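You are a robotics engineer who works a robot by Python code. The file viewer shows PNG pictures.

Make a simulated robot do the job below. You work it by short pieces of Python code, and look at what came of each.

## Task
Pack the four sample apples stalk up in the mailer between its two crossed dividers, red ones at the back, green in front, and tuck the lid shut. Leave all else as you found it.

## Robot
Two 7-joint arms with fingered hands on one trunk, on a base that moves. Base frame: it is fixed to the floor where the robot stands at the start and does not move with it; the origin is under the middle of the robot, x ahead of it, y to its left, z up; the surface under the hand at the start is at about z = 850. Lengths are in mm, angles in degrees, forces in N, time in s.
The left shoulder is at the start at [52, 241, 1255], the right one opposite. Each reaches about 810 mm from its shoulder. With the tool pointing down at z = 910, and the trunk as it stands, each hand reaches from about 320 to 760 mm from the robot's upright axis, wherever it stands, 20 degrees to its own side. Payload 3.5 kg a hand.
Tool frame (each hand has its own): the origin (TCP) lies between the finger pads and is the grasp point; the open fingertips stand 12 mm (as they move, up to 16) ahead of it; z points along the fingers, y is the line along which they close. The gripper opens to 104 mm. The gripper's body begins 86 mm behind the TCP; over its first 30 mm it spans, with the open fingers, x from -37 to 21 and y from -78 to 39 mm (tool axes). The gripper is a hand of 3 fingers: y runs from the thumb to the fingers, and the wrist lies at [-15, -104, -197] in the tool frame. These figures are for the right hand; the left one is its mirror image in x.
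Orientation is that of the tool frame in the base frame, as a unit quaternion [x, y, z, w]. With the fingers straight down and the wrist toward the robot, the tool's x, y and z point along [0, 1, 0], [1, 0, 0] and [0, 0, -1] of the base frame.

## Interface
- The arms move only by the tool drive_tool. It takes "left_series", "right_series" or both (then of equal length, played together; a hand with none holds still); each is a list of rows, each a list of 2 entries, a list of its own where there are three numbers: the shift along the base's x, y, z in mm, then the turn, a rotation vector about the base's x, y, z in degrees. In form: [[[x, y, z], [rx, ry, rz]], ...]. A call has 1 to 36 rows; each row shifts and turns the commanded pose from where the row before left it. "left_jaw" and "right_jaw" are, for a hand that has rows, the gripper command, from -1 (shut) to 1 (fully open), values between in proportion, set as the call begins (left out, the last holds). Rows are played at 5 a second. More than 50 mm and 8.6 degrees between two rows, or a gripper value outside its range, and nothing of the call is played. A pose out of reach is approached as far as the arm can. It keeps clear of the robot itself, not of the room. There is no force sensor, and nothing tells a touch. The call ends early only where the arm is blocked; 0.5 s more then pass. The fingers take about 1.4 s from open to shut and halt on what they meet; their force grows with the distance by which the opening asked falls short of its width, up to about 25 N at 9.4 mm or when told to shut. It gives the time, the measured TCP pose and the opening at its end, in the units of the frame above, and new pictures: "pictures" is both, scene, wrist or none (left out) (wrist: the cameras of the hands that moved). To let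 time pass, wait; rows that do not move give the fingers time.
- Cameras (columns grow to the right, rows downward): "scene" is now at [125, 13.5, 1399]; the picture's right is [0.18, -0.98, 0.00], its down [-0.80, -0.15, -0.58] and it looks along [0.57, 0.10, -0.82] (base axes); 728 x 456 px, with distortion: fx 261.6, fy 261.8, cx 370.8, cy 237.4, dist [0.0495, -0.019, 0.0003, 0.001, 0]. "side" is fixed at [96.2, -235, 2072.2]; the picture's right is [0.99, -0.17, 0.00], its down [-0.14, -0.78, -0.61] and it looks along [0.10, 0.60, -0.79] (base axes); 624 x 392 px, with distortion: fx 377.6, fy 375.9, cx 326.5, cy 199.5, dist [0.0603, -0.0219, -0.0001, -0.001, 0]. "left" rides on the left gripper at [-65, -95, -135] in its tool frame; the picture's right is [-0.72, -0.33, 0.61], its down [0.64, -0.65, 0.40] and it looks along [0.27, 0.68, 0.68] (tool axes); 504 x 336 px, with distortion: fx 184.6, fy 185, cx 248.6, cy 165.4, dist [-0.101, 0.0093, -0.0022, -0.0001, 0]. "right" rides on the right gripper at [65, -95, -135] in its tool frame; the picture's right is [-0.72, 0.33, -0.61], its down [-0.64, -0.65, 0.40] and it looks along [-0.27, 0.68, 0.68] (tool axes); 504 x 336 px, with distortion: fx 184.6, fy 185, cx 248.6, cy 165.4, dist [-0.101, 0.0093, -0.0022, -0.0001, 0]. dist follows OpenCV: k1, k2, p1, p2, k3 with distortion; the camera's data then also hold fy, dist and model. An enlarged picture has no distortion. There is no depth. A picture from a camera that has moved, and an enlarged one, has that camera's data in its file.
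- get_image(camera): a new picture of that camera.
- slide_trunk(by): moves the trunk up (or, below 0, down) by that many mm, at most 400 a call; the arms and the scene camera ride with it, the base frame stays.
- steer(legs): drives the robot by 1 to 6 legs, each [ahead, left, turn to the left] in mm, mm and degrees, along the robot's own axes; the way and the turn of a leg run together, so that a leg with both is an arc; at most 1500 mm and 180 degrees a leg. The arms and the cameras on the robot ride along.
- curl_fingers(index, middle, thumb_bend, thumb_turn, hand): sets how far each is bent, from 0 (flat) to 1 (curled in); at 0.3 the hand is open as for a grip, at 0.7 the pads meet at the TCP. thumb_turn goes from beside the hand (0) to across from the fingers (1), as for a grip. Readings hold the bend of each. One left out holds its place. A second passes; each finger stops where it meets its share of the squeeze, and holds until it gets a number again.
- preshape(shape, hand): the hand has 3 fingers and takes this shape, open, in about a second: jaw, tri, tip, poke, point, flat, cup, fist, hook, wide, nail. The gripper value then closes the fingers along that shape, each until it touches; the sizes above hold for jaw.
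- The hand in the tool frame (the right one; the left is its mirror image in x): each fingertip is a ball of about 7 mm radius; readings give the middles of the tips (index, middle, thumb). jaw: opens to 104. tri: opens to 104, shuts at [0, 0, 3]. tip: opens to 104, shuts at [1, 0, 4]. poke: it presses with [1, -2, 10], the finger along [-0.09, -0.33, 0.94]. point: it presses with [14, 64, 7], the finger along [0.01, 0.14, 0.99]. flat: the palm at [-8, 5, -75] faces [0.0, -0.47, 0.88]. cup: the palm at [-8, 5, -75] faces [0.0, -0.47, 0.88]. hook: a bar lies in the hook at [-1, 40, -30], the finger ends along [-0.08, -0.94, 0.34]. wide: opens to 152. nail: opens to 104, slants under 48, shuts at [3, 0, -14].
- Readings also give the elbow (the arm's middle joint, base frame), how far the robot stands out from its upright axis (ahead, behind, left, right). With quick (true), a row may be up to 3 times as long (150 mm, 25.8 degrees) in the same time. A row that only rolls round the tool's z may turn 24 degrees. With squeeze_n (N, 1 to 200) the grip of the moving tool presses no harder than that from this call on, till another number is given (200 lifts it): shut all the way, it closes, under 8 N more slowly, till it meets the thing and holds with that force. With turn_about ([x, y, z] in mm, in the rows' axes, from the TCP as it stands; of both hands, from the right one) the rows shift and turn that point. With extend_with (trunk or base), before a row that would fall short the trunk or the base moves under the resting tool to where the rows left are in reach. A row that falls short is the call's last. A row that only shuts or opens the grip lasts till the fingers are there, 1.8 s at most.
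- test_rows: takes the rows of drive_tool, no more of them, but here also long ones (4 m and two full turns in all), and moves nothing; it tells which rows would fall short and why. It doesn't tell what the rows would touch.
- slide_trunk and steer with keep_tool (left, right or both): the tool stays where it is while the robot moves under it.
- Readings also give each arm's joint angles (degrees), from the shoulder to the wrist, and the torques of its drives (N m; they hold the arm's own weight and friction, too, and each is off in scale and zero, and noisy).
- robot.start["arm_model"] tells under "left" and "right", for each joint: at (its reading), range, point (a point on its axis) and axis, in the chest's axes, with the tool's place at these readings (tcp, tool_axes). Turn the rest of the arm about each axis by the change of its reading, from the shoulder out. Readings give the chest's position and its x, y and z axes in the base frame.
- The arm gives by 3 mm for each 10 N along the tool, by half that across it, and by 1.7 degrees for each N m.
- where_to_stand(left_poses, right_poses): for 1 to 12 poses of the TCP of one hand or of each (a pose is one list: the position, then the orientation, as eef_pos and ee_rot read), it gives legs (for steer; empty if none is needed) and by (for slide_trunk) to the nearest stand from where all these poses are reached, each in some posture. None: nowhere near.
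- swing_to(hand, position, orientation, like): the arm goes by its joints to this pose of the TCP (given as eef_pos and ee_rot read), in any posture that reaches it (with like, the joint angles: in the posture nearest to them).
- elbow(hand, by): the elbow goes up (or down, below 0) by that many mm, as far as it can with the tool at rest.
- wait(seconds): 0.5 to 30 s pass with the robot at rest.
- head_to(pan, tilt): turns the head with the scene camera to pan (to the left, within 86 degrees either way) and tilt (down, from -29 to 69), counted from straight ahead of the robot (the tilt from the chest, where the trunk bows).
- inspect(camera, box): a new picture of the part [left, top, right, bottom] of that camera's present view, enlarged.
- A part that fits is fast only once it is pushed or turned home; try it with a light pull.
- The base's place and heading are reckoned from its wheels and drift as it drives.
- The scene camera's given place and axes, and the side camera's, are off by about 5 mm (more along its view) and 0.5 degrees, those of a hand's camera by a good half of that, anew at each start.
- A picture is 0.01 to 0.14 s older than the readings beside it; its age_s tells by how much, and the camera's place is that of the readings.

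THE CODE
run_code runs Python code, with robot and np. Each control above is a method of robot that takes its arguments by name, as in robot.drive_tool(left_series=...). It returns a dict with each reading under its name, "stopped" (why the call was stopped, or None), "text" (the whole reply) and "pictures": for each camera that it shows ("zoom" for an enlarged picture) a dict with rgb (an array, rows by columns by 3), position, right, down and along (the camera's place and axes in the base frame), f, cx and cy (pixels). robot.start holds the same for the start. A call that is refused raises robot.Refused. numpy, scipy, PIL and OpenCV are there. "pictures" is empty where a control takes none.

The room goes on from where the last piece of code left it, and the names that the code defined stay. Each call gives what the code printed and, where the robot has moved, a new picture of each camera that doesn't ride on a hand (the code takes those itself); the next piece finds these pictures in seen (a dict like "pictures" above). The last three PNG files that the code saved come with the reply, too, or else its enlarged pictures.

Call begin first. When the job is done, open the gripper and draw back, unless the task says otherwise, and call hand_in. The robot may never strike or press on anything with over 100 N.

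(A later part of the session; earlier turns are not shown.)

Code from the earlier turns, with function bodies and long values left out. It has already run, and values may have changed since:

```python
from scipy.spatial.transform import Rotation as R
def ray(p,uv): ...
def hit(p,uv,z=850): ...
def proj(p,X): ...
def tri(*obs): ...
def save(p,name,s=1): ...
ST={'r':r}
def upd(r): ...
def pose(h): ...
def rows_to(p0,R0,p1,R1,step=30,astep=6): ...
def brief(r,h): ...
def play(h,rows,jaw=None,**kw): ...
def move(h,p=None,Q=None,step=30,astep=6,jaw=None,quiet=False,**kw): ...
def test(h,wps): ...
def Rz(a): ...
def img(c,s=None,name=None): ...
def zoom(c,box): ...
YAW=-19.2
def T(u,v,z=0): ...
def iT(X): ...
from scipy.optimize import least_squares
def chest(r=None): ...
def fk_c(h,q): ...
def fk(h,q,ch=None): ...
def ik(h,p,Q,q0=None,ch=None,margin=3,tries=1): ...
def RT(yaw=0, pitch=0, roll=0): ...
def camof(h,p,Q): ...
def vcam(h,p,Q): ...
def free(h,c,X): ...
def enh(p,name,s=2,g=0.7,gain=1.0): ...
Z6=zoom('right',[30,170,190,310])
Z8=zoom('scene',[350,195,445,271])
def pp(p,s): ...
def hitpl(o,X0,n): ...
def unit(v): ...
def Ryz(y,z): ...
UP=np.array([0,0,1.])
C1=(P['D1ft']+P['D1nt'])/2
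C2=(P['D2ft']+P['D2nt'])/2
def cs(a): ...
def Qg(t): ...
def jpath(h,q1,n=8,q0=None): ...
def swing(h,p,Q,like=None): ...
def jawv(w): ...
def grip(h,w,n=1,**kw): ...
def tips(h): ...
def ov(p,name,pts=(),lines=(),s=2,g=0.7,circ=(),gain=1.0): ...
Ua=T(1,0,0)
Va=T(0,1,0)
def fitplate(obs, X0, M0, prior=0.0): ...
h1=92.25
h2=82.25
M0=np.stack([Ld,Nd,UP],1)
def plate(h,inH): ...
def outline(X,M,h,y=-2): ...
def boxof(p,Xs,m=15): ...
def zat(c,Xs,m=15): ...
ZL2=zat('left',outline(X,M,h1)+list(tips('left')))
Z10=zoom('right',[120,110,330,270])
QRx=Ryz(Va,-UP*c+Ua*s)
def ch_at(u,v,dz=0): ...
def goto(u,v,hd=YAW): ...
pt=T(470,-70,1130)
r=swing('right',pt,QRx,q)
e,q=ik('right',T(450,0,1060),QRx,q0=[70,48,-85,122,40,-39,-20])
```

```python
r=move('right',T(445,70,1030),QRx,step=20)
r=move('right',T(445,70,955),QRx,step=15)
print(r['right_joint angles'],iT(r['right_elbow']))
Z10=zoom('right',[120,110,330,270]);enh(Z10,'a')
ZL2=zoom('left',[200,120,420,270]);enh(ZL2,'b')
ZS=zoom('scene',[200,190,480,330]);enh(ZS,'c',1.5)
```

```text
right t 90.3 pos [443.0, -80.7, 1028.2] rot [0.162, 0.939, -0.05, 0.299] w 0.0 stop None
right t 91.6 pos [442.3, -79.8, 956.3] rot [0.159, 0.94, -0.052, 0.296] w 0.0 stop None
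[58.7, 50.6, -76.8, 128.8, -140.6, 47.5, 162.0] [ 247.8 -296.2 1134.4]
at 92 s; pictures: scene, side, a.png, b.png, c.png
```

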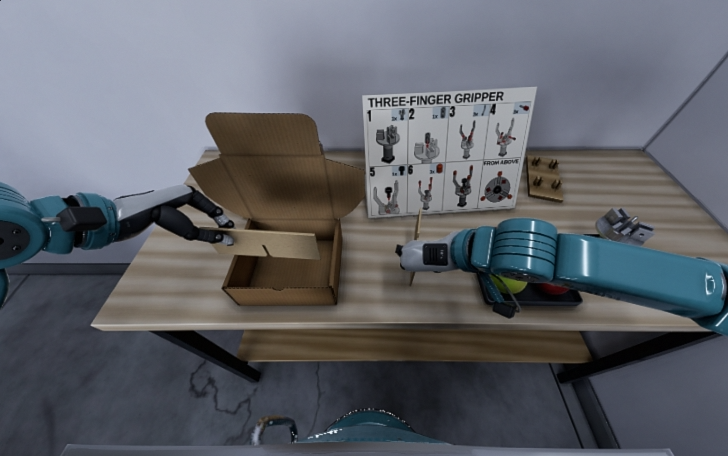

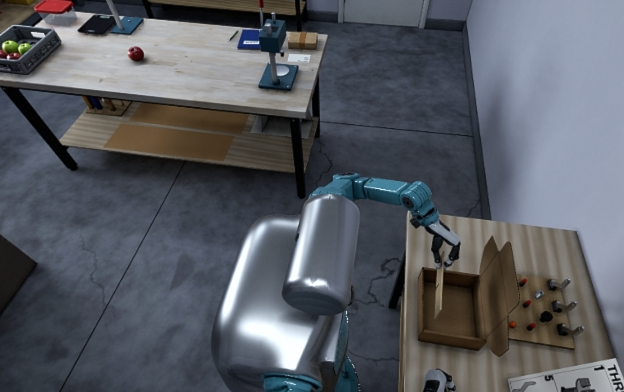

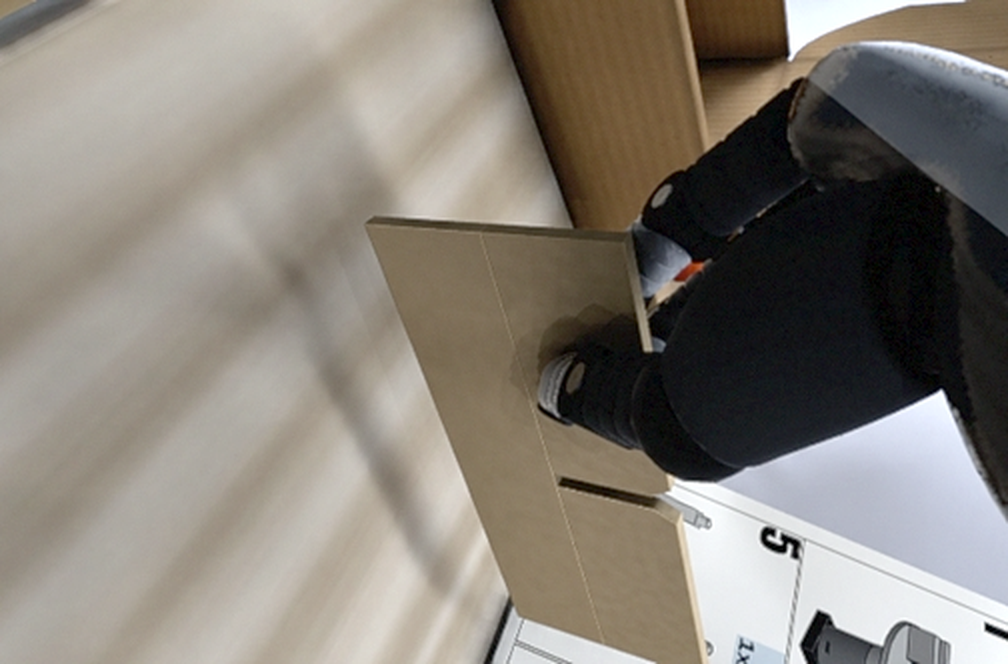

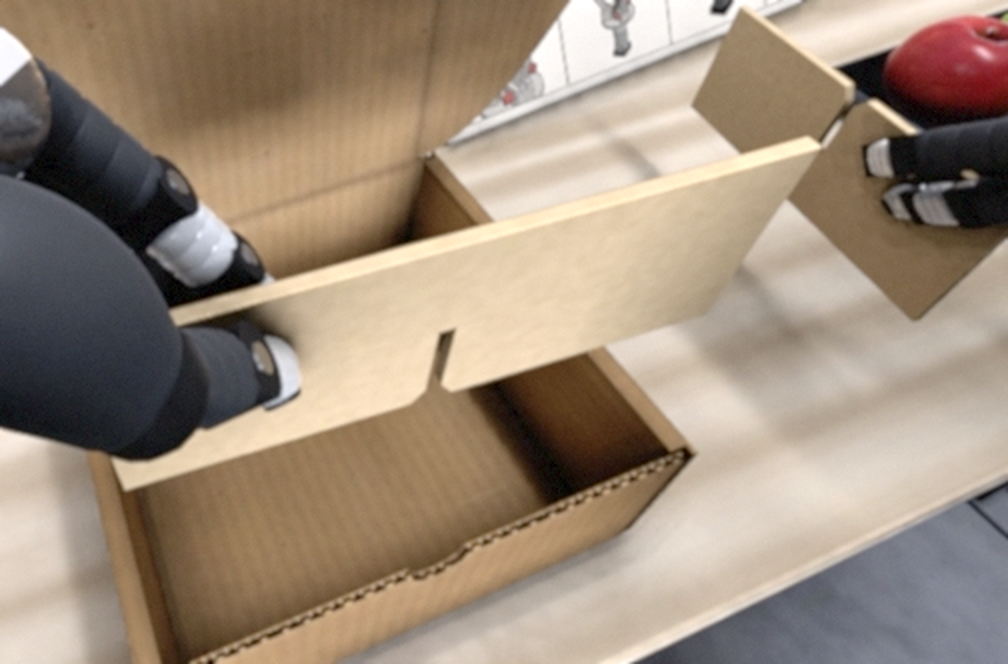

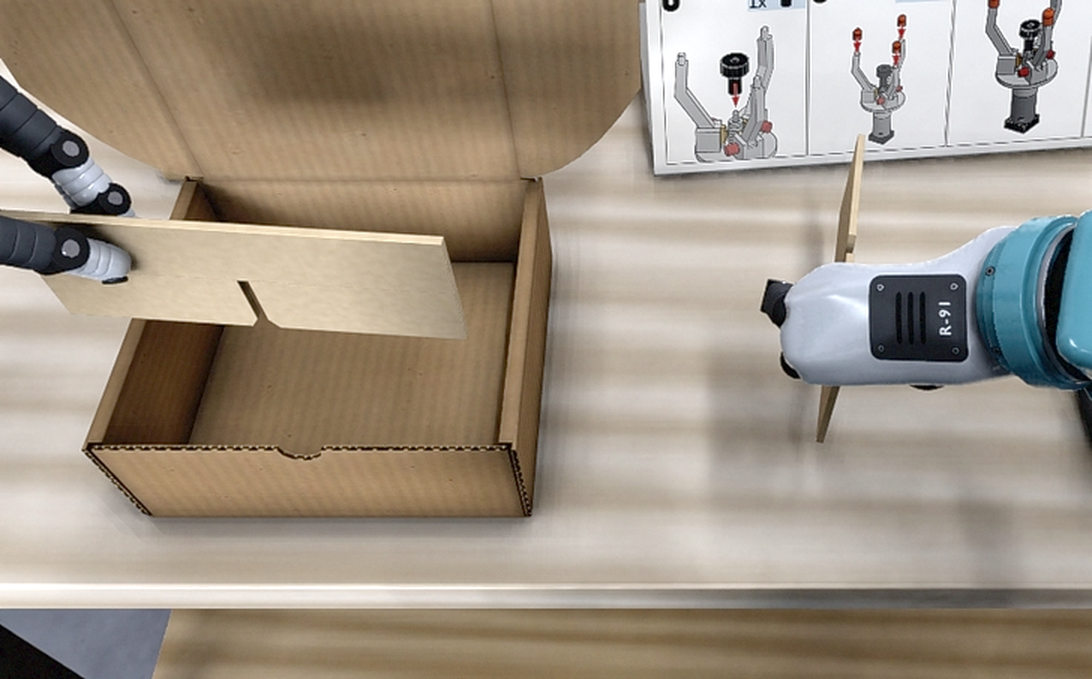

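```python
# camera calibration state: offset (mm, in camera axes) and turn (deg, camera axes)
CAL={c:np.zeros(6) for c in('scene','left','right','side')}
SIG={'scene':[5,5,8,.5,.5,.5],'side':[5,5,8,.5,.5,.5],'left':[3,3,4,.3,.3,.3],'right':[3,3,4,.3,.3,.3]}
_zoom0=zoom;_img0=img
def zoom(c,box):
    p=_zoom0(c,box);p['cam']=c;return p
def img(c,s=None,name=None):
    p=_img0(c,s,name);p['cam']=c;return p
def cal(p,x=None):
    if 'raw' in p: p=p['raw']
    x=CAL[p['cam']] if x is None else x
    B=np.stack([p['right'],p['down'],p['along']],1)
    U_,_,Vt=np.linalg.svd(B);B=U_@Vt
    B2=B@R.from_rotvec(x[3:],degrees=True).as_matrix()
    q=dict(p);q['raw']=p;q['position']=p['position']+B@x[:3];q['right'],q['down'],q['along']=B2.T
    return q
def camray(p,uv):
    q=dict(p);q['right'],q['down'],q['along']=np.eye(3);return ray(q,uv)[1]
OBS=[]   # (body name or None, model/world point, picture, uv, weight)
BOD={}   # name -> (X,M)
def add(body,m,o,w=1.0):
    p=o[0].get('raw',o[0]);B=np.stack([p['right'],p['down'],p['along']],1);U_,_,Vt=np.linalg.svd(B)
    OBS.append((body,np.array(m,float),p['cam'],np.array(p['position']),U_@Vt,camray(p,o[1]),w,len(ALLP) if not any(p is a for a in ALLP) else [p is a for a in ALLP].index(True)))
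    if not any(p is a for a in ALLP): ALLP.append(p)
ALLP=[]
def solve(show=(),fixcal=False,sp=0.7):
    names=sorted({o[0] for o in OBS if o[0]});cams=list(CAL);nP=len(ALLP)
    def unpack(x):
        C={c:x[6*i:6*i+6] for i,c in enumerate(cams)};k=24
        Bd={n:(BOD[n][0]+x[k+6*i:k+6*i+3],R.from_rotvec(x[k+6*i+3:k+6*i+6],degrees=True).as_matrix()@BOD[n][1]) for i,n in enumerate(names)}
        return C,Bd,x[k+6*len(names):].reshape(-1,6)
    def f(x):
        C,Bd,E=unpack(x);o=[]
        Rc={c:R.from_rotvec(C[c][3:],degrees=True).as_matrix() for c in cams}
        Re=R.from_rotvec(E[:,3:],degrees=True).as_matrix()
        for b,m,c,pos,B,v,w,k in OBS:
            W=m if not b else Bd[b][0]+Bd[b][1]@m
            d=B.T@(W-pos)
            if b: d=Re[k].T@(d-E[k,:3])
            d=Rc[c].T@(d-C[c][:3]);e=d-v*(d@v);o+=[e[0]*w,e[1]*w]
        o=np.array(o)/0.35
        return np.concatenate([o]+[C[c]/np.array(SIG[c]) for c in cams]+[(E/np.array([sp]*3+[.15]*3)).ravel(),x[24:24+6*len(names)]*1e-3])
    x0=np.concatenate([CAL[c] for c in cams]+[np.zeros(6*len(names)+6*nP)])
    s=least_squares(f,x0,loss='soft_l1',f_scale=2.5,max_nfev=25)
    C,Bd,E=unpack(s.x);CAL.update(C);BOD.update(Bd)
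    e=np.linalg.norm(s.fun[:2*len(OBS)].reshape(-1,2)*.35,axis=1)
    for n in show:
        X,M=BOD[n];print(n,iT(X),'axes',(Rz(-YAW).as_matrix()@M).T.round(3).tolist());print('   err',[round(float(a),1) for a,o in zip(e,OBS) if o[0]==n])
    print('cal',{c:CAL[c].round(2).tolist() for c in cams})
    return e
Z10['cam']='right';ZL2['cam']='left';ZS['cam']='scene';Z6['cam']='right';Z8['cam']='scene'
a=pp(Z10,2);b=pp(ZL2,2);c_=pp(ZS,1.5)
BOD['D2a']=(T(490,70,938),np.stack([Ua,Va,UP],1));BOD['D1a']=(T(415,340,1044),np.stack([Va,Ua,-UP],1))
for m,o in [((-h2,-2,-35),a(365,224)),((-h2,-2,35),a(623,243)),((h2,-2,-35),a(519,617)),((-2.5,-2,-.5),a(560,478)),((2.5,-2,-.5),a(562,489)),((-h2,-2,-.5),a(482,234)),((h2,-2,-.5),a(604,644)),((6.5,-2,35),a(676,523)),
 ((h2,2,35),b(742,10)),((h2,2,-35),b(693,103)),((-h2,2,-35),b(915,319)),((6.5,2,35),b(843,86)),((-6.5,2,35),b(868,102)),
 ((h2,0,35),c_(862,135)),((-h2,0,-35),c_(821,441)),((6.5,0,35),c_(851,236))]: add('D2a',m,o)
for m,o in [((-h1,-2,-35),b(820,150)),((-h1,-2,35),b(704,315)),((h1,-2,35),b(125,490)),((2.5,-2,-.5),b(440,332)),((-2.5,-2,-.5),b(455,329)),((6.5,-2,35),b(407,405)),((-6.5,-2,35),b(452,391)),
 ((-h1,-2,-35),c_(443,242)),((-h1,-2,35),c_(467,338)),((h1,-2,35),c_(70,313)),((2.5,-2,-.5),c_(237,280)),((-2.5,-2,-.5),c_(247,281)),((6.5,-2,35),c_(253,324)),((-6.5,-2,35),c_(281,327))]: add('D1a',m,o)
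a=pp(Z6,2);b=pp(Z8,1.5)
BOD['D1r']=(C1-35*UP,M0);BOD['D2r']=(C2-35*UP,M0)
for n,hh,L in(('D1r',h1,[(351,121,453,107),(449,566,462,429),(392,308,456,244),(400,341,458,266)]),('D2r',h2,[(447,82,587,125),(551,472,617,412),(490,248,599,247),(500,278,603,269)])):
    for m,l in zip([(hh,0,35),(-hh,0,35),(6.5,0,35),(-6.5,0,35)],L): add(n,m,a(*l[:2]));add(n,m,b(*l[2:]))
add('D1r',(-h1,-2,-35),a(625,463));add('D1r',(-h1,-2,-35),b(458,583));add('D2r',(-h2,-2,-35),a(706,391));add('D2r',(-h2,-2,-35),b(606,565))
e=solve(['D2a','D1a','D1r','D2r'])
ov(cal(ZL2),'a',lines=[outline(*BOD['D1a'],h1),outline(*BOD['D2a'],h2,2)],circ=[(t,7) for t in list(tips('left'))+list(tips('right'))])
ov(cal(Z10),'b',lines=[outline(*BOD['D2a'],h2)],circ=[(t,7) for t in list(tips('right'))])
for h,n in(('left','D1a'),('right','D2a')): print(((tips(h)-BOD[n][0])@BOD[n][1]).round(1).tolist())
```

```text
D2a [486.6  60.6 937.9] axes [[0.985, -0.173, -0.003], [0.173, 0.985, 0.004], [0.002, -0.005, 1.0]]
   err [0.5, 0.5, 0.1, 1.8, 1.3, 0.0, 0.8, 0.5, 2.3, 0.9, 0.7, 0.9, 0.1, 0.5, 0.1, 0.9]
D1a [ 406.8  342.  1047.3] axes [[0.059, 0.998, 0.008], [0.998, -0.059, 0.003], [0.003, 0.007, -1.0]]
   err [0.3, 0.1, 0.1, 0.6, 0.3, 0.8, 0.5, 0.6, 0.2, 0.2, 0.2, 0.6, 0.3, 0.3]
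D1r [ 825.4 -358.3  896.6] axes [[0.959, -0.284, 0.003], [0.284, 0.959, 0.002], [-0.004, -0.001, 1.0]]
   err [0.2, 0.2, 0.0, 0.1, 0.3, 0.3, 0.6, 0.2, 0.2, 0.1]
D2r [ 811.1 -406.8  896.7] axes [[0.959, -0.284, 0.001], [0.284, 0.959, -0.006], [0.001, 0.006, 1.0]]
   err [0.3, 0.1, 0.4, 0.2, 0.3, 0.4, 0.2, 0.3, 0.3, 0.2]
cal {'scene': [-2.41, -0.9, -9.05, -0.15, 0.01, -0.38], 'left': [-3.44, -2.06, -1.4, -0.21, -0.2, 0.22], 'right': [-1.19, -0.68, 0.26, 0.06, -0.17, -0.48], 'side': [-0.0, 0.0, -0.0, -0.0, -0.0, 0.0]}
[[43.4, 10.5, -14.1], [58.0, 11.4, -3.9], [48.3, -1.7, -10.9]]
[[-47.5, 6.0, 11.1], [-32.4, 5.8, 23.2], [-40.8, -7.1, 17.4]]
at 92 s; pictures: a.png, b.png
```

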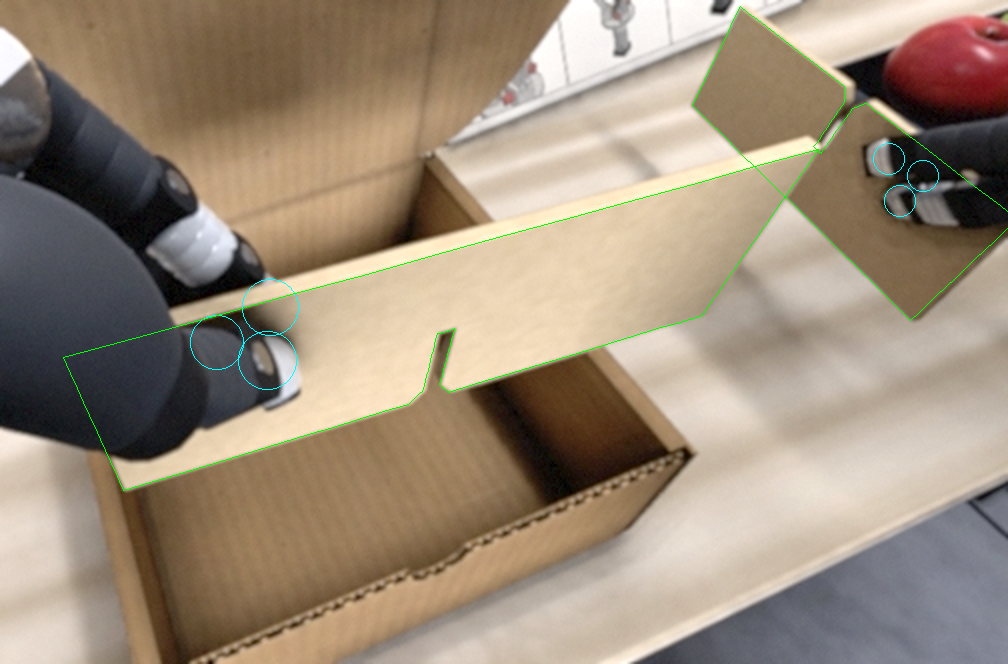

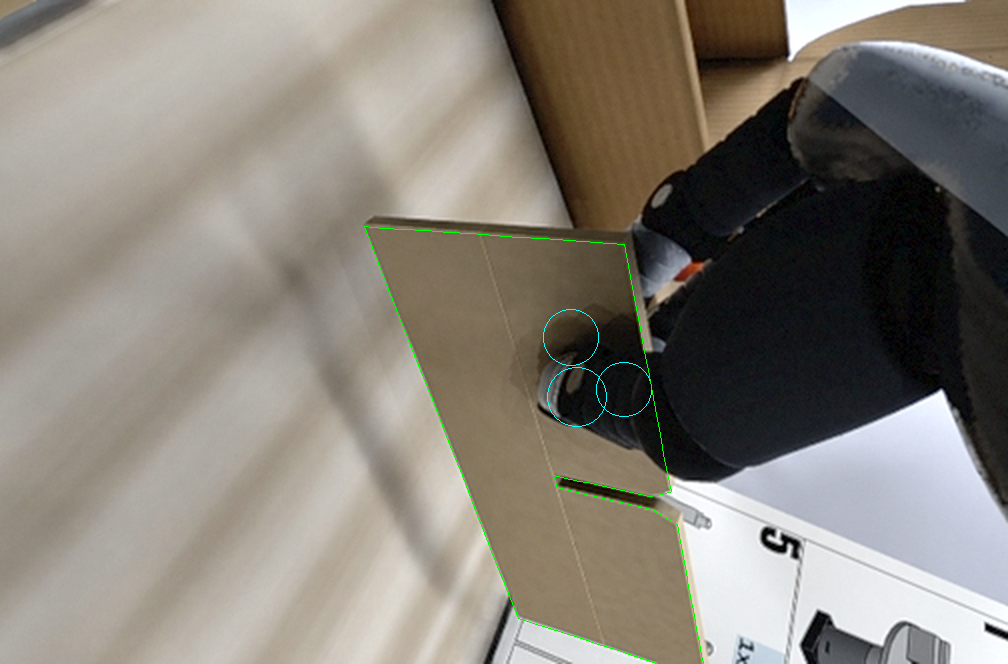

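```python
def inhand(h,n):
    p,Q=pose(h);X,M=BOD[n];return (Q.inv().apply(X-p),Q.inv().as_matrix()@M)
def hand_for(inH,X,M):
    Q=R.from_matrix(M@inH[1].T);return X-Q.apply(inH[0]),Q
inR=inhand('right','D2a');inL=inhand('left','D1a')
p,Q=pose('right')
r=move('right',p-40*UP,Q,step=10)
X2,M2=plate('right',inR)
r=move('right',pose('right')[0]+UP*(885.3-X2[2]),Q,step=4)
X2,M2=plate('right',inR);print(iT(X2))
L2=unit([M2[0,0],M2[1,0],0]);N2=np.cross(UP,L2)
M1t=np.stack([N2,L2,-UP],1)
pa,Qa=hand_for(inL,X2+UP*150,M1t);pb,_=hand_for(inL,X2+UP*88,M1t)
t=test('left',[(pa,Qa),(pb,Qa),(pb-88*UP,Qa)])
if 'every row is in reach' in t['text']:
    r=move('left',pa,Qa,step=20)
    r=move('left',pb,Qa,step=12)
    print(r['left_joint angles'],iT(r['left_elbow']))
def look2():
    X1,M1=plate('left',inL);X2,M2=plate('right',inR)
    ls=[outline(X1,M1,h1),outline(X2,M2,h2)];out={}
    for c,nm,s in(('left','a',2),('right','b',2),('scene','c',1.5)):
        z=zat(c,ls[0]+ls[1],6);out[c]=z;ov(cal(z),nm,lines=ls,s=s)
    return out
V=look2()
```

```text
right t 92.9 pos [441.6, -80.4, 915.4] rot [0.159, 0.94, -0.052, 0.296] w 0.0 stop None
right t 94.0 pos [441.4, -80.2, 903.2] rot [0.159, 0.94, -0.052, 0.296] w 0.0 stop None
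[485.9  59.9 884.8]
every row is in reach
left fingertips at the last pose, as now bent (base frame): [[508.0, -72.0, 898.0], [516.0, -59.0, 889.0], [500.0, -61.0, 895.0]]
left t 97.5 pos [504.4, -62.5, 1050.4] rot [0.804, 0.512, -0.257, 0.16] w 0.0 stop None
left t 99.2 pos [509.7, -64.3, 985.2] rot [0.804, 0.51, -0.257, 0.165] w 0.0 stop None
[39.7, 13.1, -45.4, 107.0, 27.3, -70.4, 61.8] [ 255.2  448.9 1018.2]
at 99 s; pictures: scene, side, a.png, b.png, c.png
```

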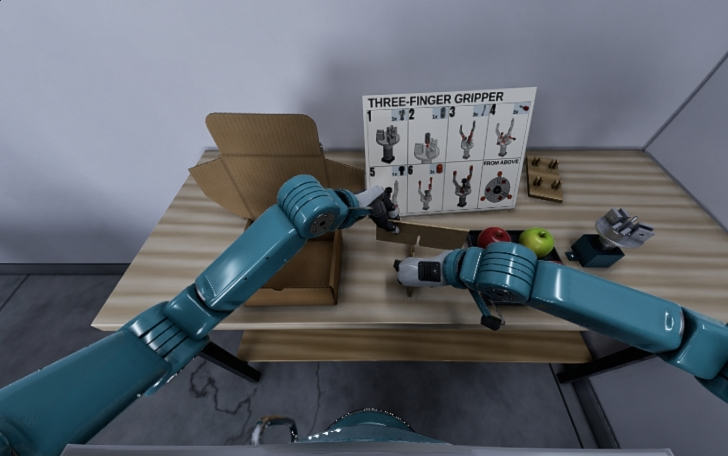

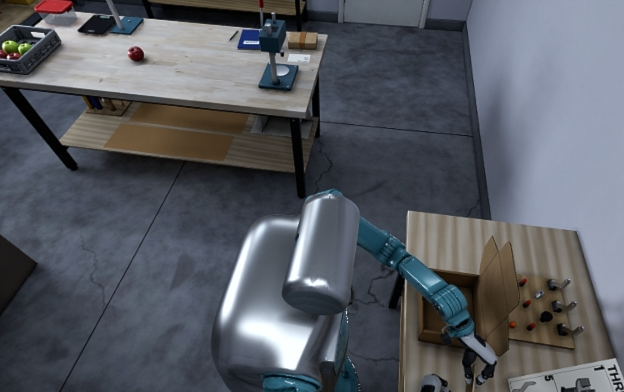

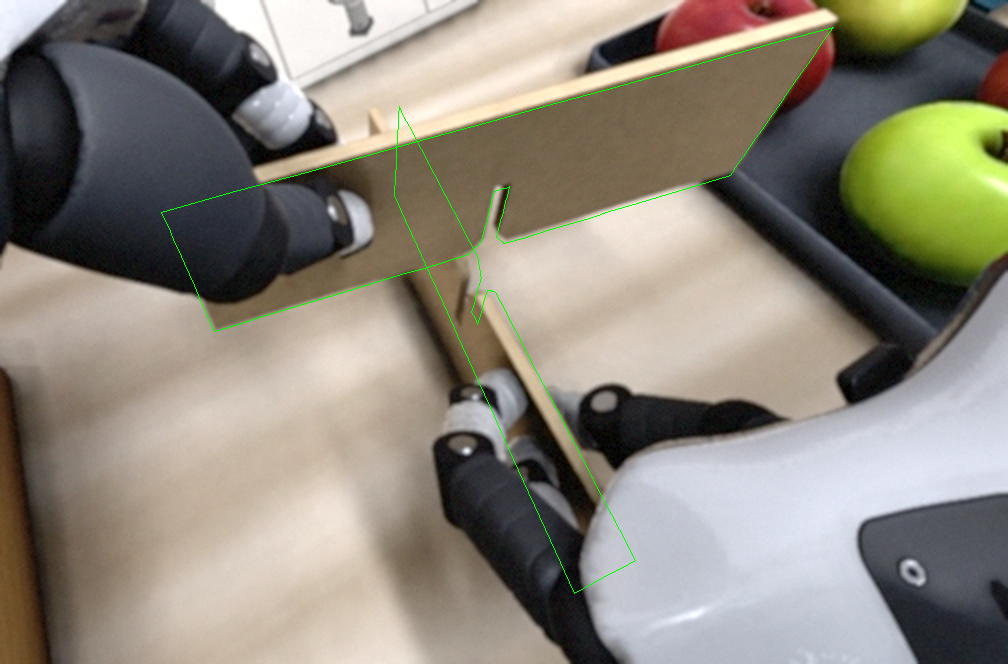

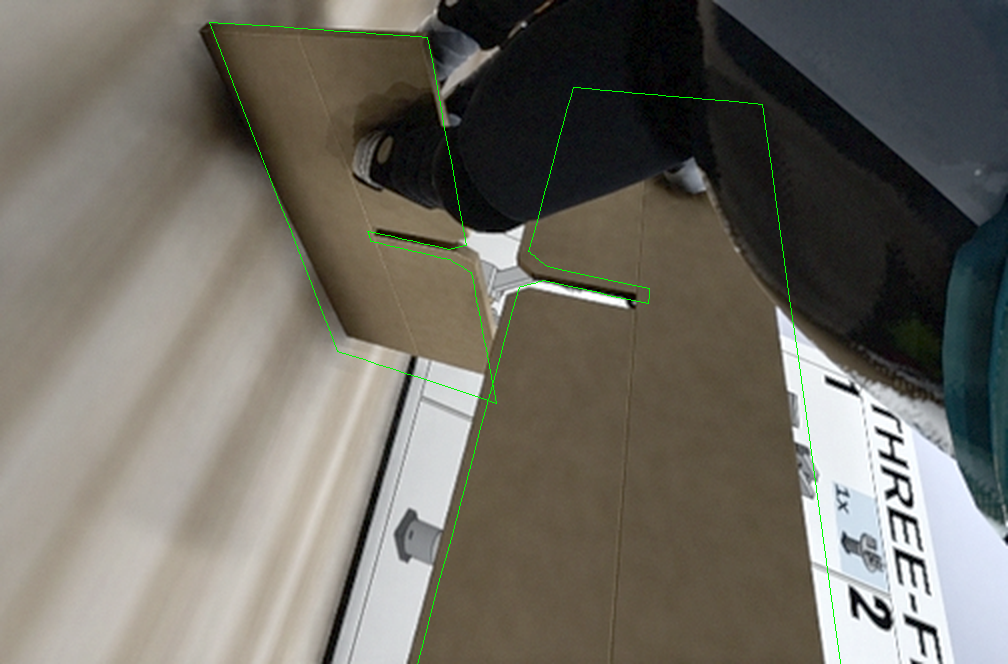

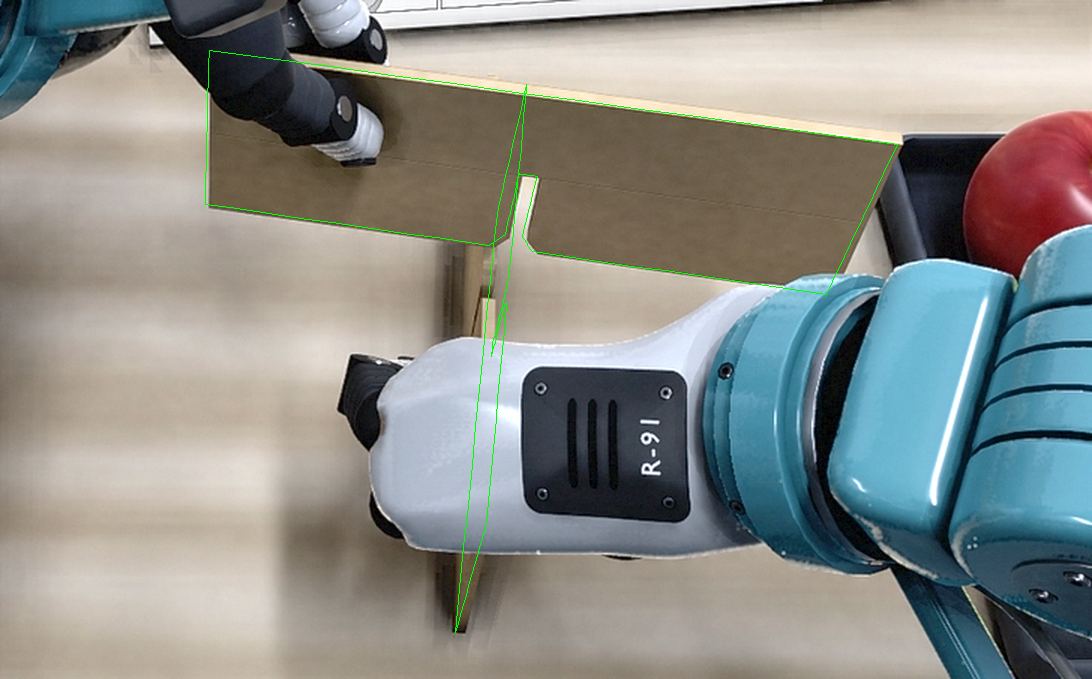

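```python
a=pp(V['left'],2);b=pp(V['right'],2);c_=pp(V['scene'],1.5)
BOD['D1b']=plate('left',inL);BOD['D2b']=plate('right',inR)
for m,o in [((-h1,-2,-35),a(834,27)),((-h1,-2,35),a(731,177)),((h1,-2,35),a(214,331)),((2.5,-2,-.5),a(497,184)),((-2.5,-2,-.5),a(511,185)),((-6.5,-2,35),a(505,243)),
 ((2.5,-2,-.5),b(637,293)),((-2.5,-2,-.5),b(636,309)),((6.5,-2,35),b(517,260)),((-6.5,-2,35),b(505,293)),
 ((-h1,-2,-35),c_(902,145)),((h1,-2,35),c_(206,207)),((2.5,-2,-.5),c_(520,175)),((-2.5,-2,-.5),c_(538,178)),((6.5,-2,35),c_(489,247)),((-6.5,-2,35),c_(537,254))]: add('D1b',m,o)
for m,o in [((h2,0,35),a(374,110)),((-6.5,0,35),a(477,297)),
 ((-h2,-2,-35),b(200,31)),((-h2,-2,35),b(424,38)),((h2,-2,-35),b(345,336)),((-2.5,-2,-.5),b(375,229)),((2.5,-2,-.5),b(377,237)),((-h2,-2,-.5),b(300,35)),((h2,-2,-.5),b(416,356)),((6.5,-2,35),b(474,263)),
 ((-h2,0,-35),c_(459,632)),((-6.5,0,35),c_(488,298))]: add('D2b',m,o)
e=solve(['D1b','D2b'])
for h,n in(('left','D1b'),('right','D2b')): print(((tips(h)-BOD[n][0])@BOD[n][1]).round(1).tolist())
def rel(n1,n2):
    X1,M1=BOD[n1];X2,M2=BOD[n2]
    print('mouth of D1 in D2 frame',(X1+35*M1[:,2]-X2-35*M2[:,2])@M2,'axes',(M2.T@M1).T.round(3).tolist())
rel('D1b','D2b')
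ls=[outline(*BOD['D1b'],h1),outline(*BOD['D2b'],h2)]
ov(cal(V['left']),'a',lines=[ls[0],outline(*BOD['D2b'],h2,2)],circ=[(t,7) for t in list(tips('left'))+list(tips('right'))]);ov(cal(V['right']),'b',lines=ls)
```

```text
D1b [489.1  57.1 970.7] axes [[0.17, 0.985, 0.0], [0.985, -0.17, 0.0], [0.0, 0.0, -1.0]]
   err [0.1, 0.3, 0.3, 1.7, 0.1, 0.1, 0.3, 0.3, 0.9, 0.5, 0.4, 0.2, 0.5, 0.4, 0.5, 0.7]
D2b [485.8  62.5 887.1] axes [[0.994, -0.109, -0.001], [0.109, 0.994, -0.027], [0.004, 0.026, 1.0]]
   err [0.3, 0.9, 0.2, 0.9, 0.4, 1.7, 1.1, 0.3, 0.9, 0.4, 0.2, 0.4]
cal {'scene': [-1.54, 0.01, -7.93, -0.08, 0.01, -0.39], 'left': [-3.1, -0.88, -0.24, -0.12, -0.11, -0.02], 'right': [-0.05, -1.15, -0.1, 0.02, -0.13, -0.46], 'side': [-0.0, 0.0, 0.0, -0.0, -0.0, 0.0]}
[[45.2, 9.5, -14.4], [58.4, 10.8, -5.8], [49.2, -2.9, -12.5]]
[[-46.9, 4.9, 9.5], [-29.8, 4.6, 21.3], [-40.4, -8.4, 13.2]]
mouth of D1 in D2 frame [ 3.9 -6.3 13.5] axes [[0.061, 0.998, 0.027], [0.998, -0.061, -0.001], [0.001, 0.027, -1.0]]
at 99 s; pictures: a.png, b.png
```

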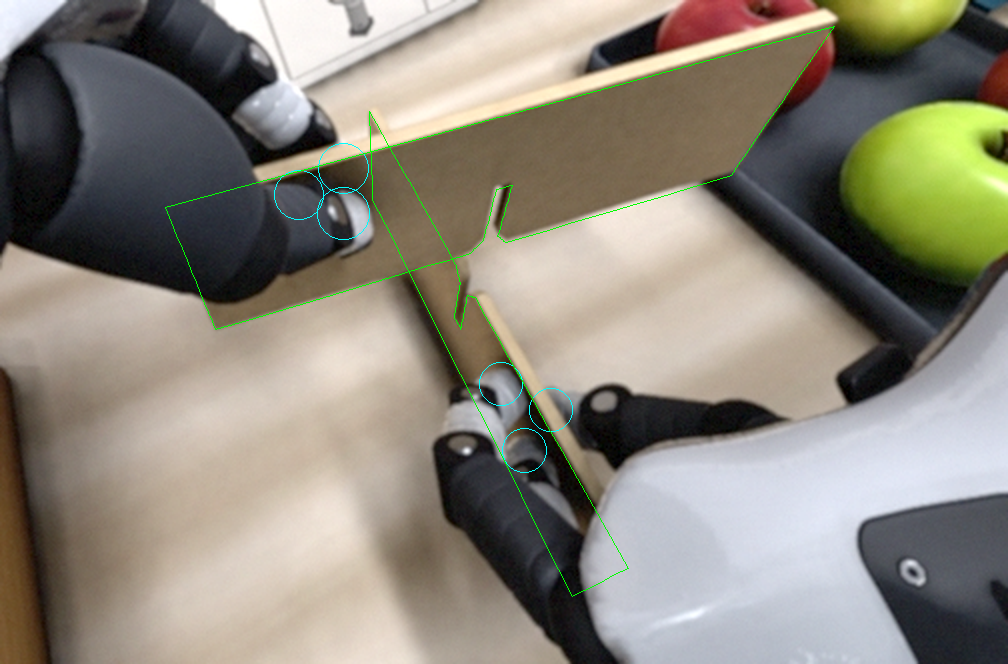

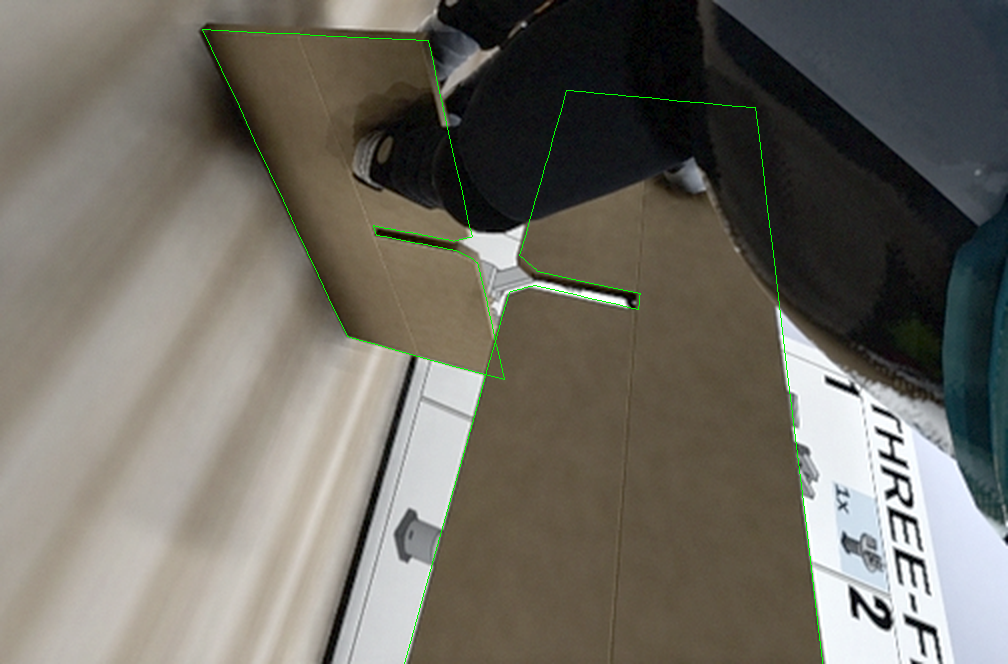

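```python
inR=inhand('right','D2b');inL=inhand('left','D1b')
X2,M2=BOD['D2b']
L2=unit([M2[0,0],M2[1,0],0]);N2=np.cross(UP,L2)
M1t=np.stack([N2,L2,-UP],1)
mouth=X2+35*M2[:,2]
pa,Qa=hand_for(inL,mouth+UP*(35+12),M1t)
r=move('left',pa,Qa,step=4,astep=2)
pa,Qa=hand_for(inL,mouth+UP*(35+2),M1t)
r=move('left',pa,Qa,step=4,astep=2)
print(pose('left')[0]-pa)
def look3(sz=32):
    X1,M1=plate('left',inL);X2,M2=plate('right',inR)
    ls=[outline(X1,M1,h1),outline(X2,M2,h2)];out={}
    for c,nm,s in(('left','a',2),('right','b',2),('scene','c',1.5)):
        uv=proj(img(c),X2+35*M2[:,2])[0]
        z=zoom(c,[uv[0]-sz*1.5,uv[1]-sz,uv[0]+sz*1.5,uv[1]+sz]);out[c]=z;enh(z,nm,s)
    return out
V=look3()
```

```text
left t 100.2 pos [507.1, -52.7, 983.9] rot [0.789, 0.532, -0.253, 0.173] w 0.0 stop None
left t 101.3 pos [505.0, -57.7, 973.2] rot [0.786, 0.536, -0.255, 0.171] w 0.0 stop None
[-1.1 -2.2 -0.4]
at 101 s; pictures: scene, side, a.png, b.png, c.png
```

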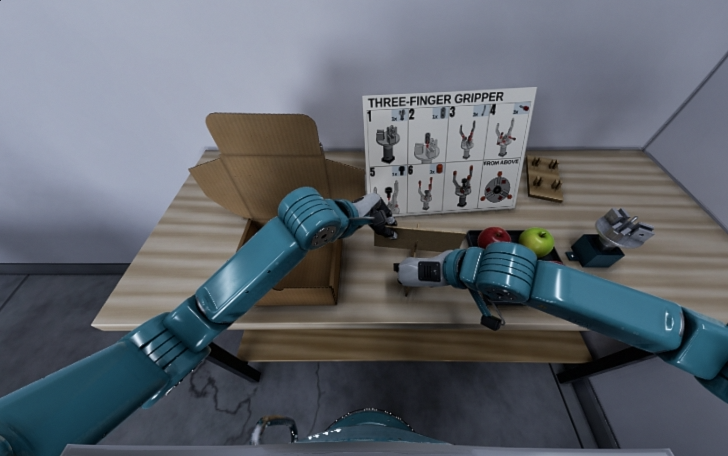

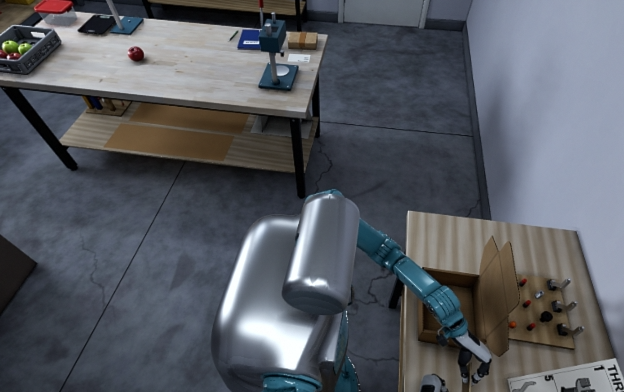

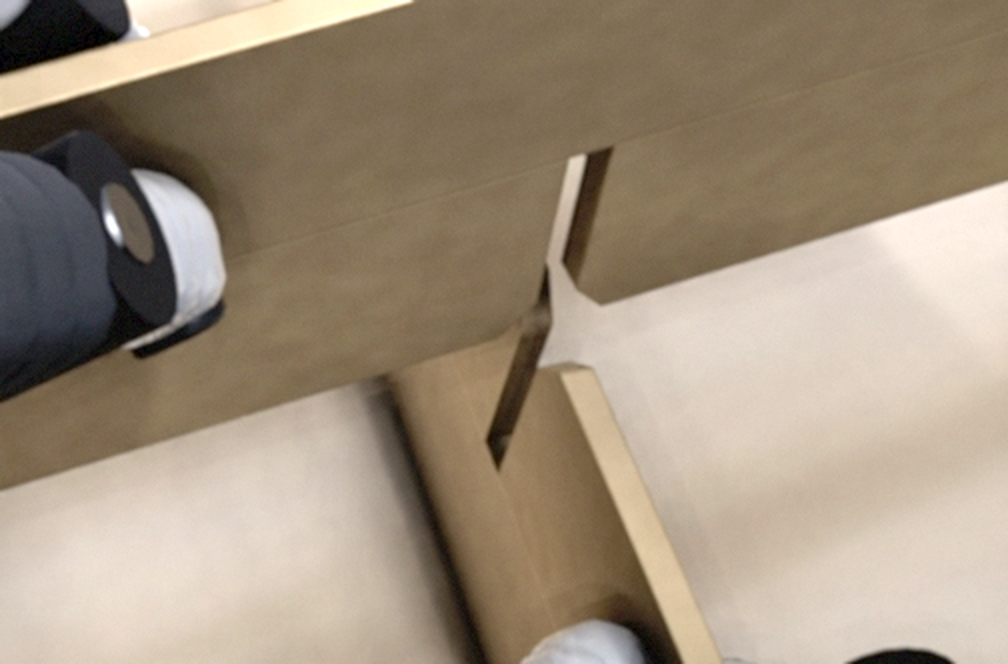

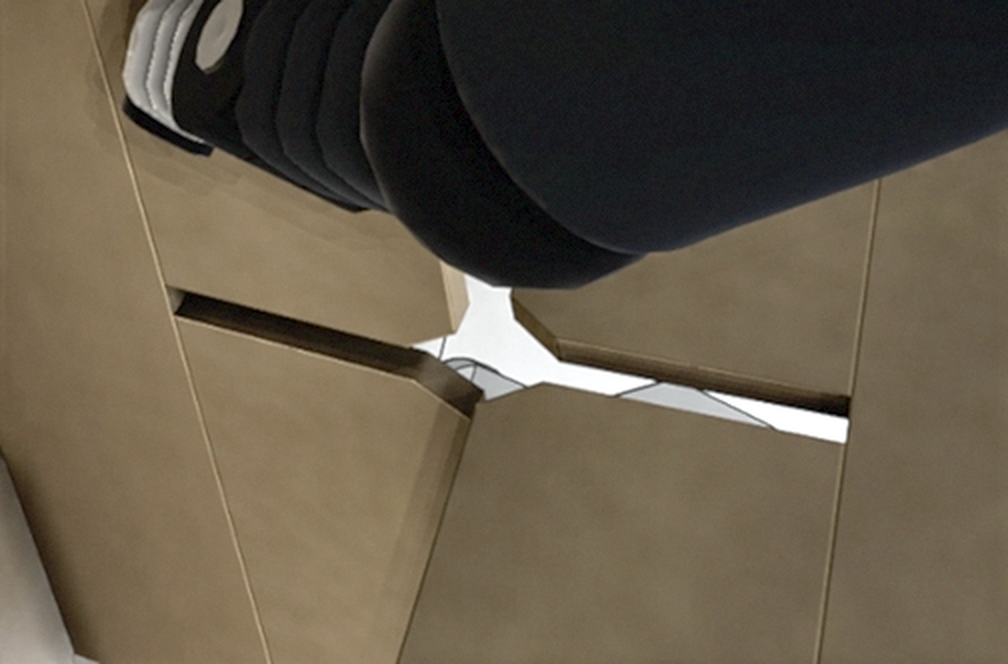

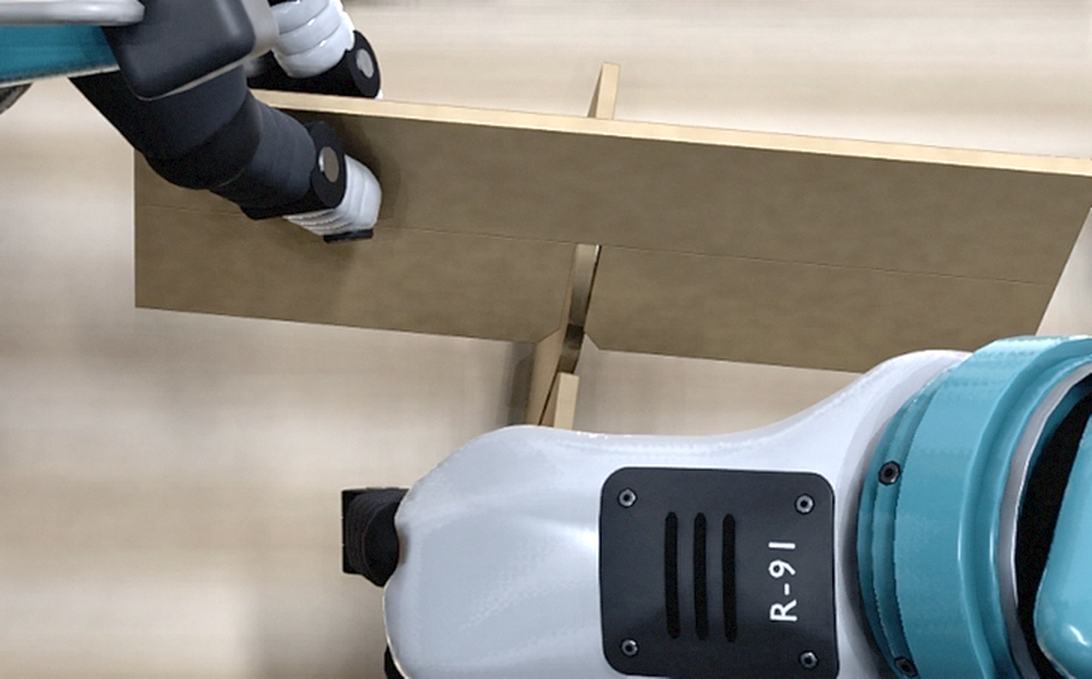

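```python
r=play('left',[[[0,0,-2],[0,0,0]]]*9);brief(r,'left');brief(r,'right')
V=look3(40)
```

```text
left t 103.5 pos [504.8, -58.0, 954.5] rot [0.786, 0.536, -0.255, 0.172] w 0.0 stop None
right t 103.5 pos [440.6, -80.6, 904.7] rot [0.159, 0.94, -0.052, 0.296] w 0.0 stop None
at 103 s; pictures: scene, side, a.png, b.png, c.png
```

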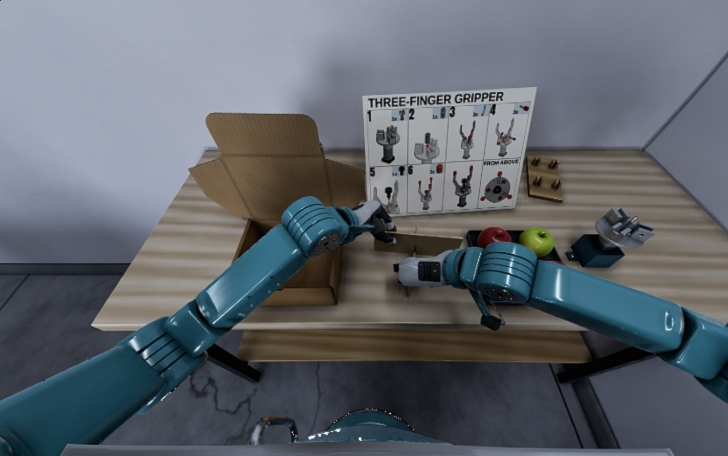

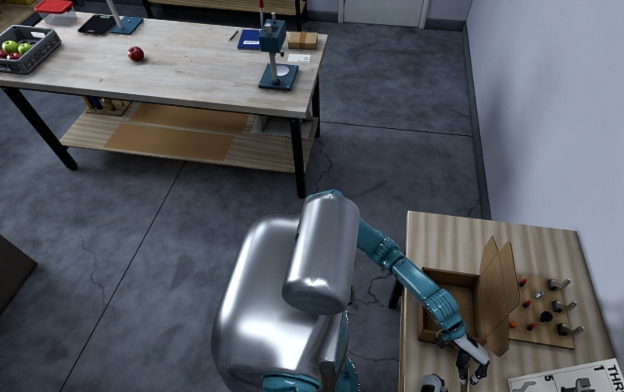

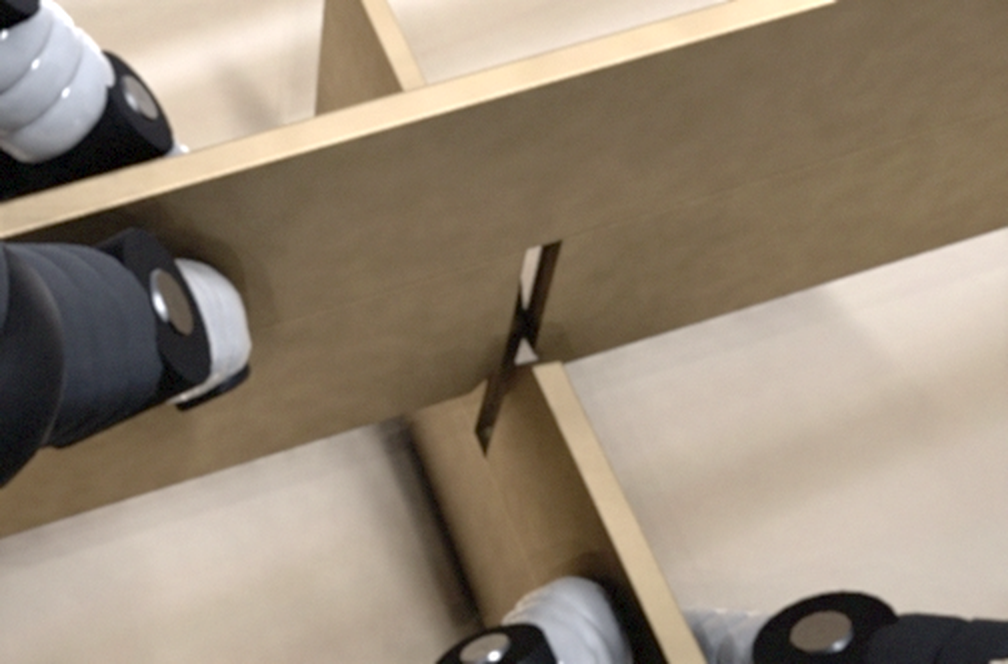

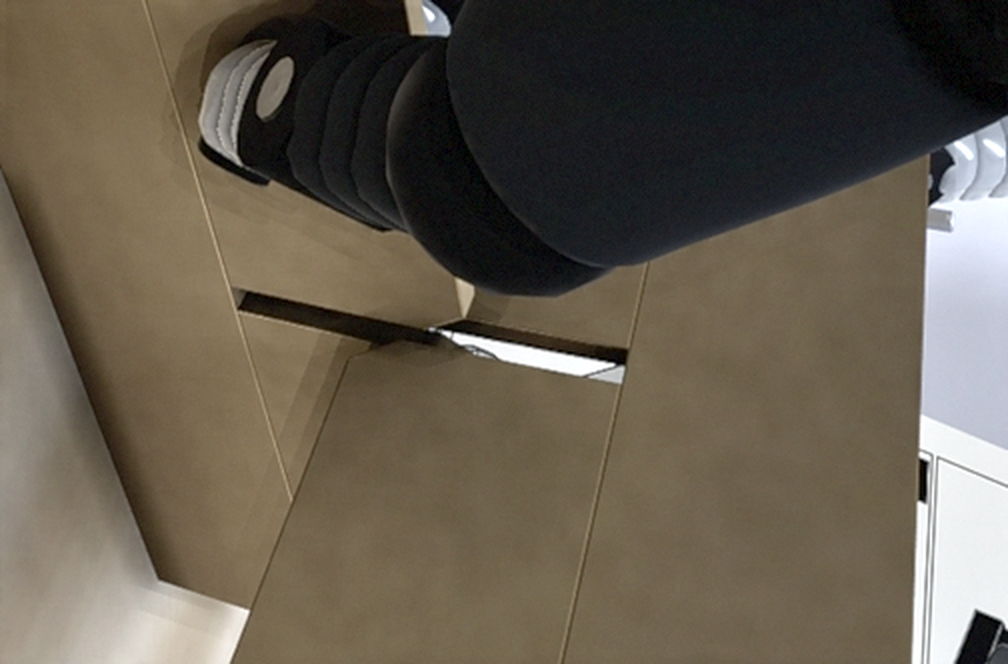

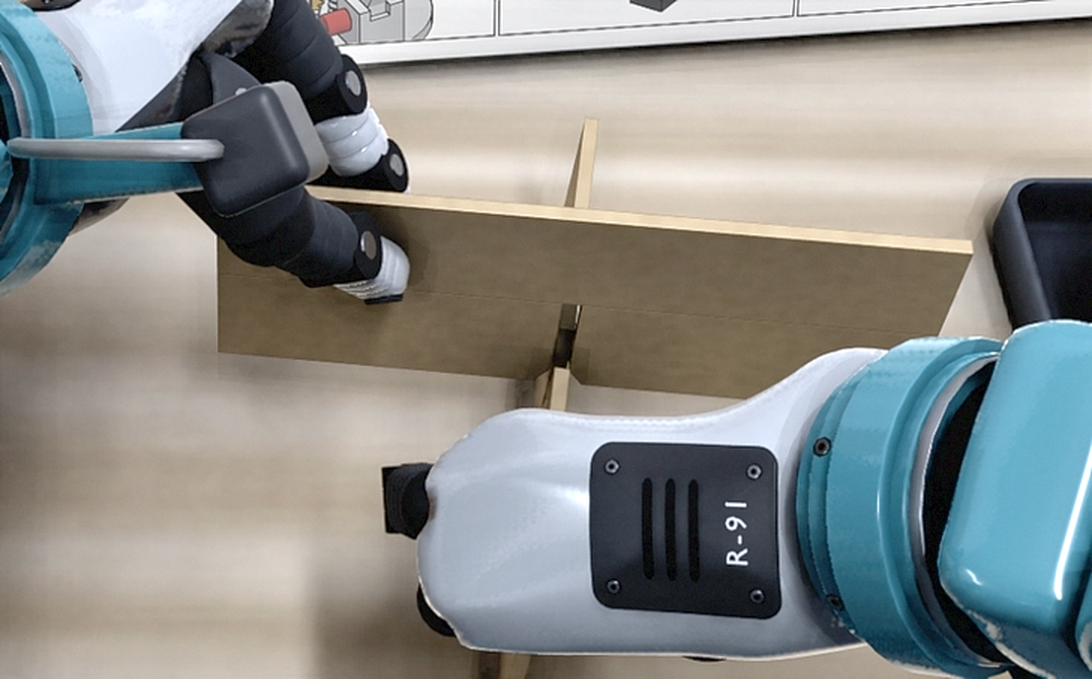

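```python
r=play('left',[[[0,0,-2.8],[0,0,0]]]*10);brief(r,'left');brief(r,'right')
V=look2()
```

```text
left t 105.9 pos [506.0, -56.2, 928.1] rot [0.787, 0.535, -0.253, 0.173] w 0.0 stop None
right t 105.9 pos [440.6, -80.5, 904.7] rot [0.159, 0.94, -0.052, 0.296] w 0.0 stop None
at 106 s; pictures: scene, side, a.png, b.png, c.png
```

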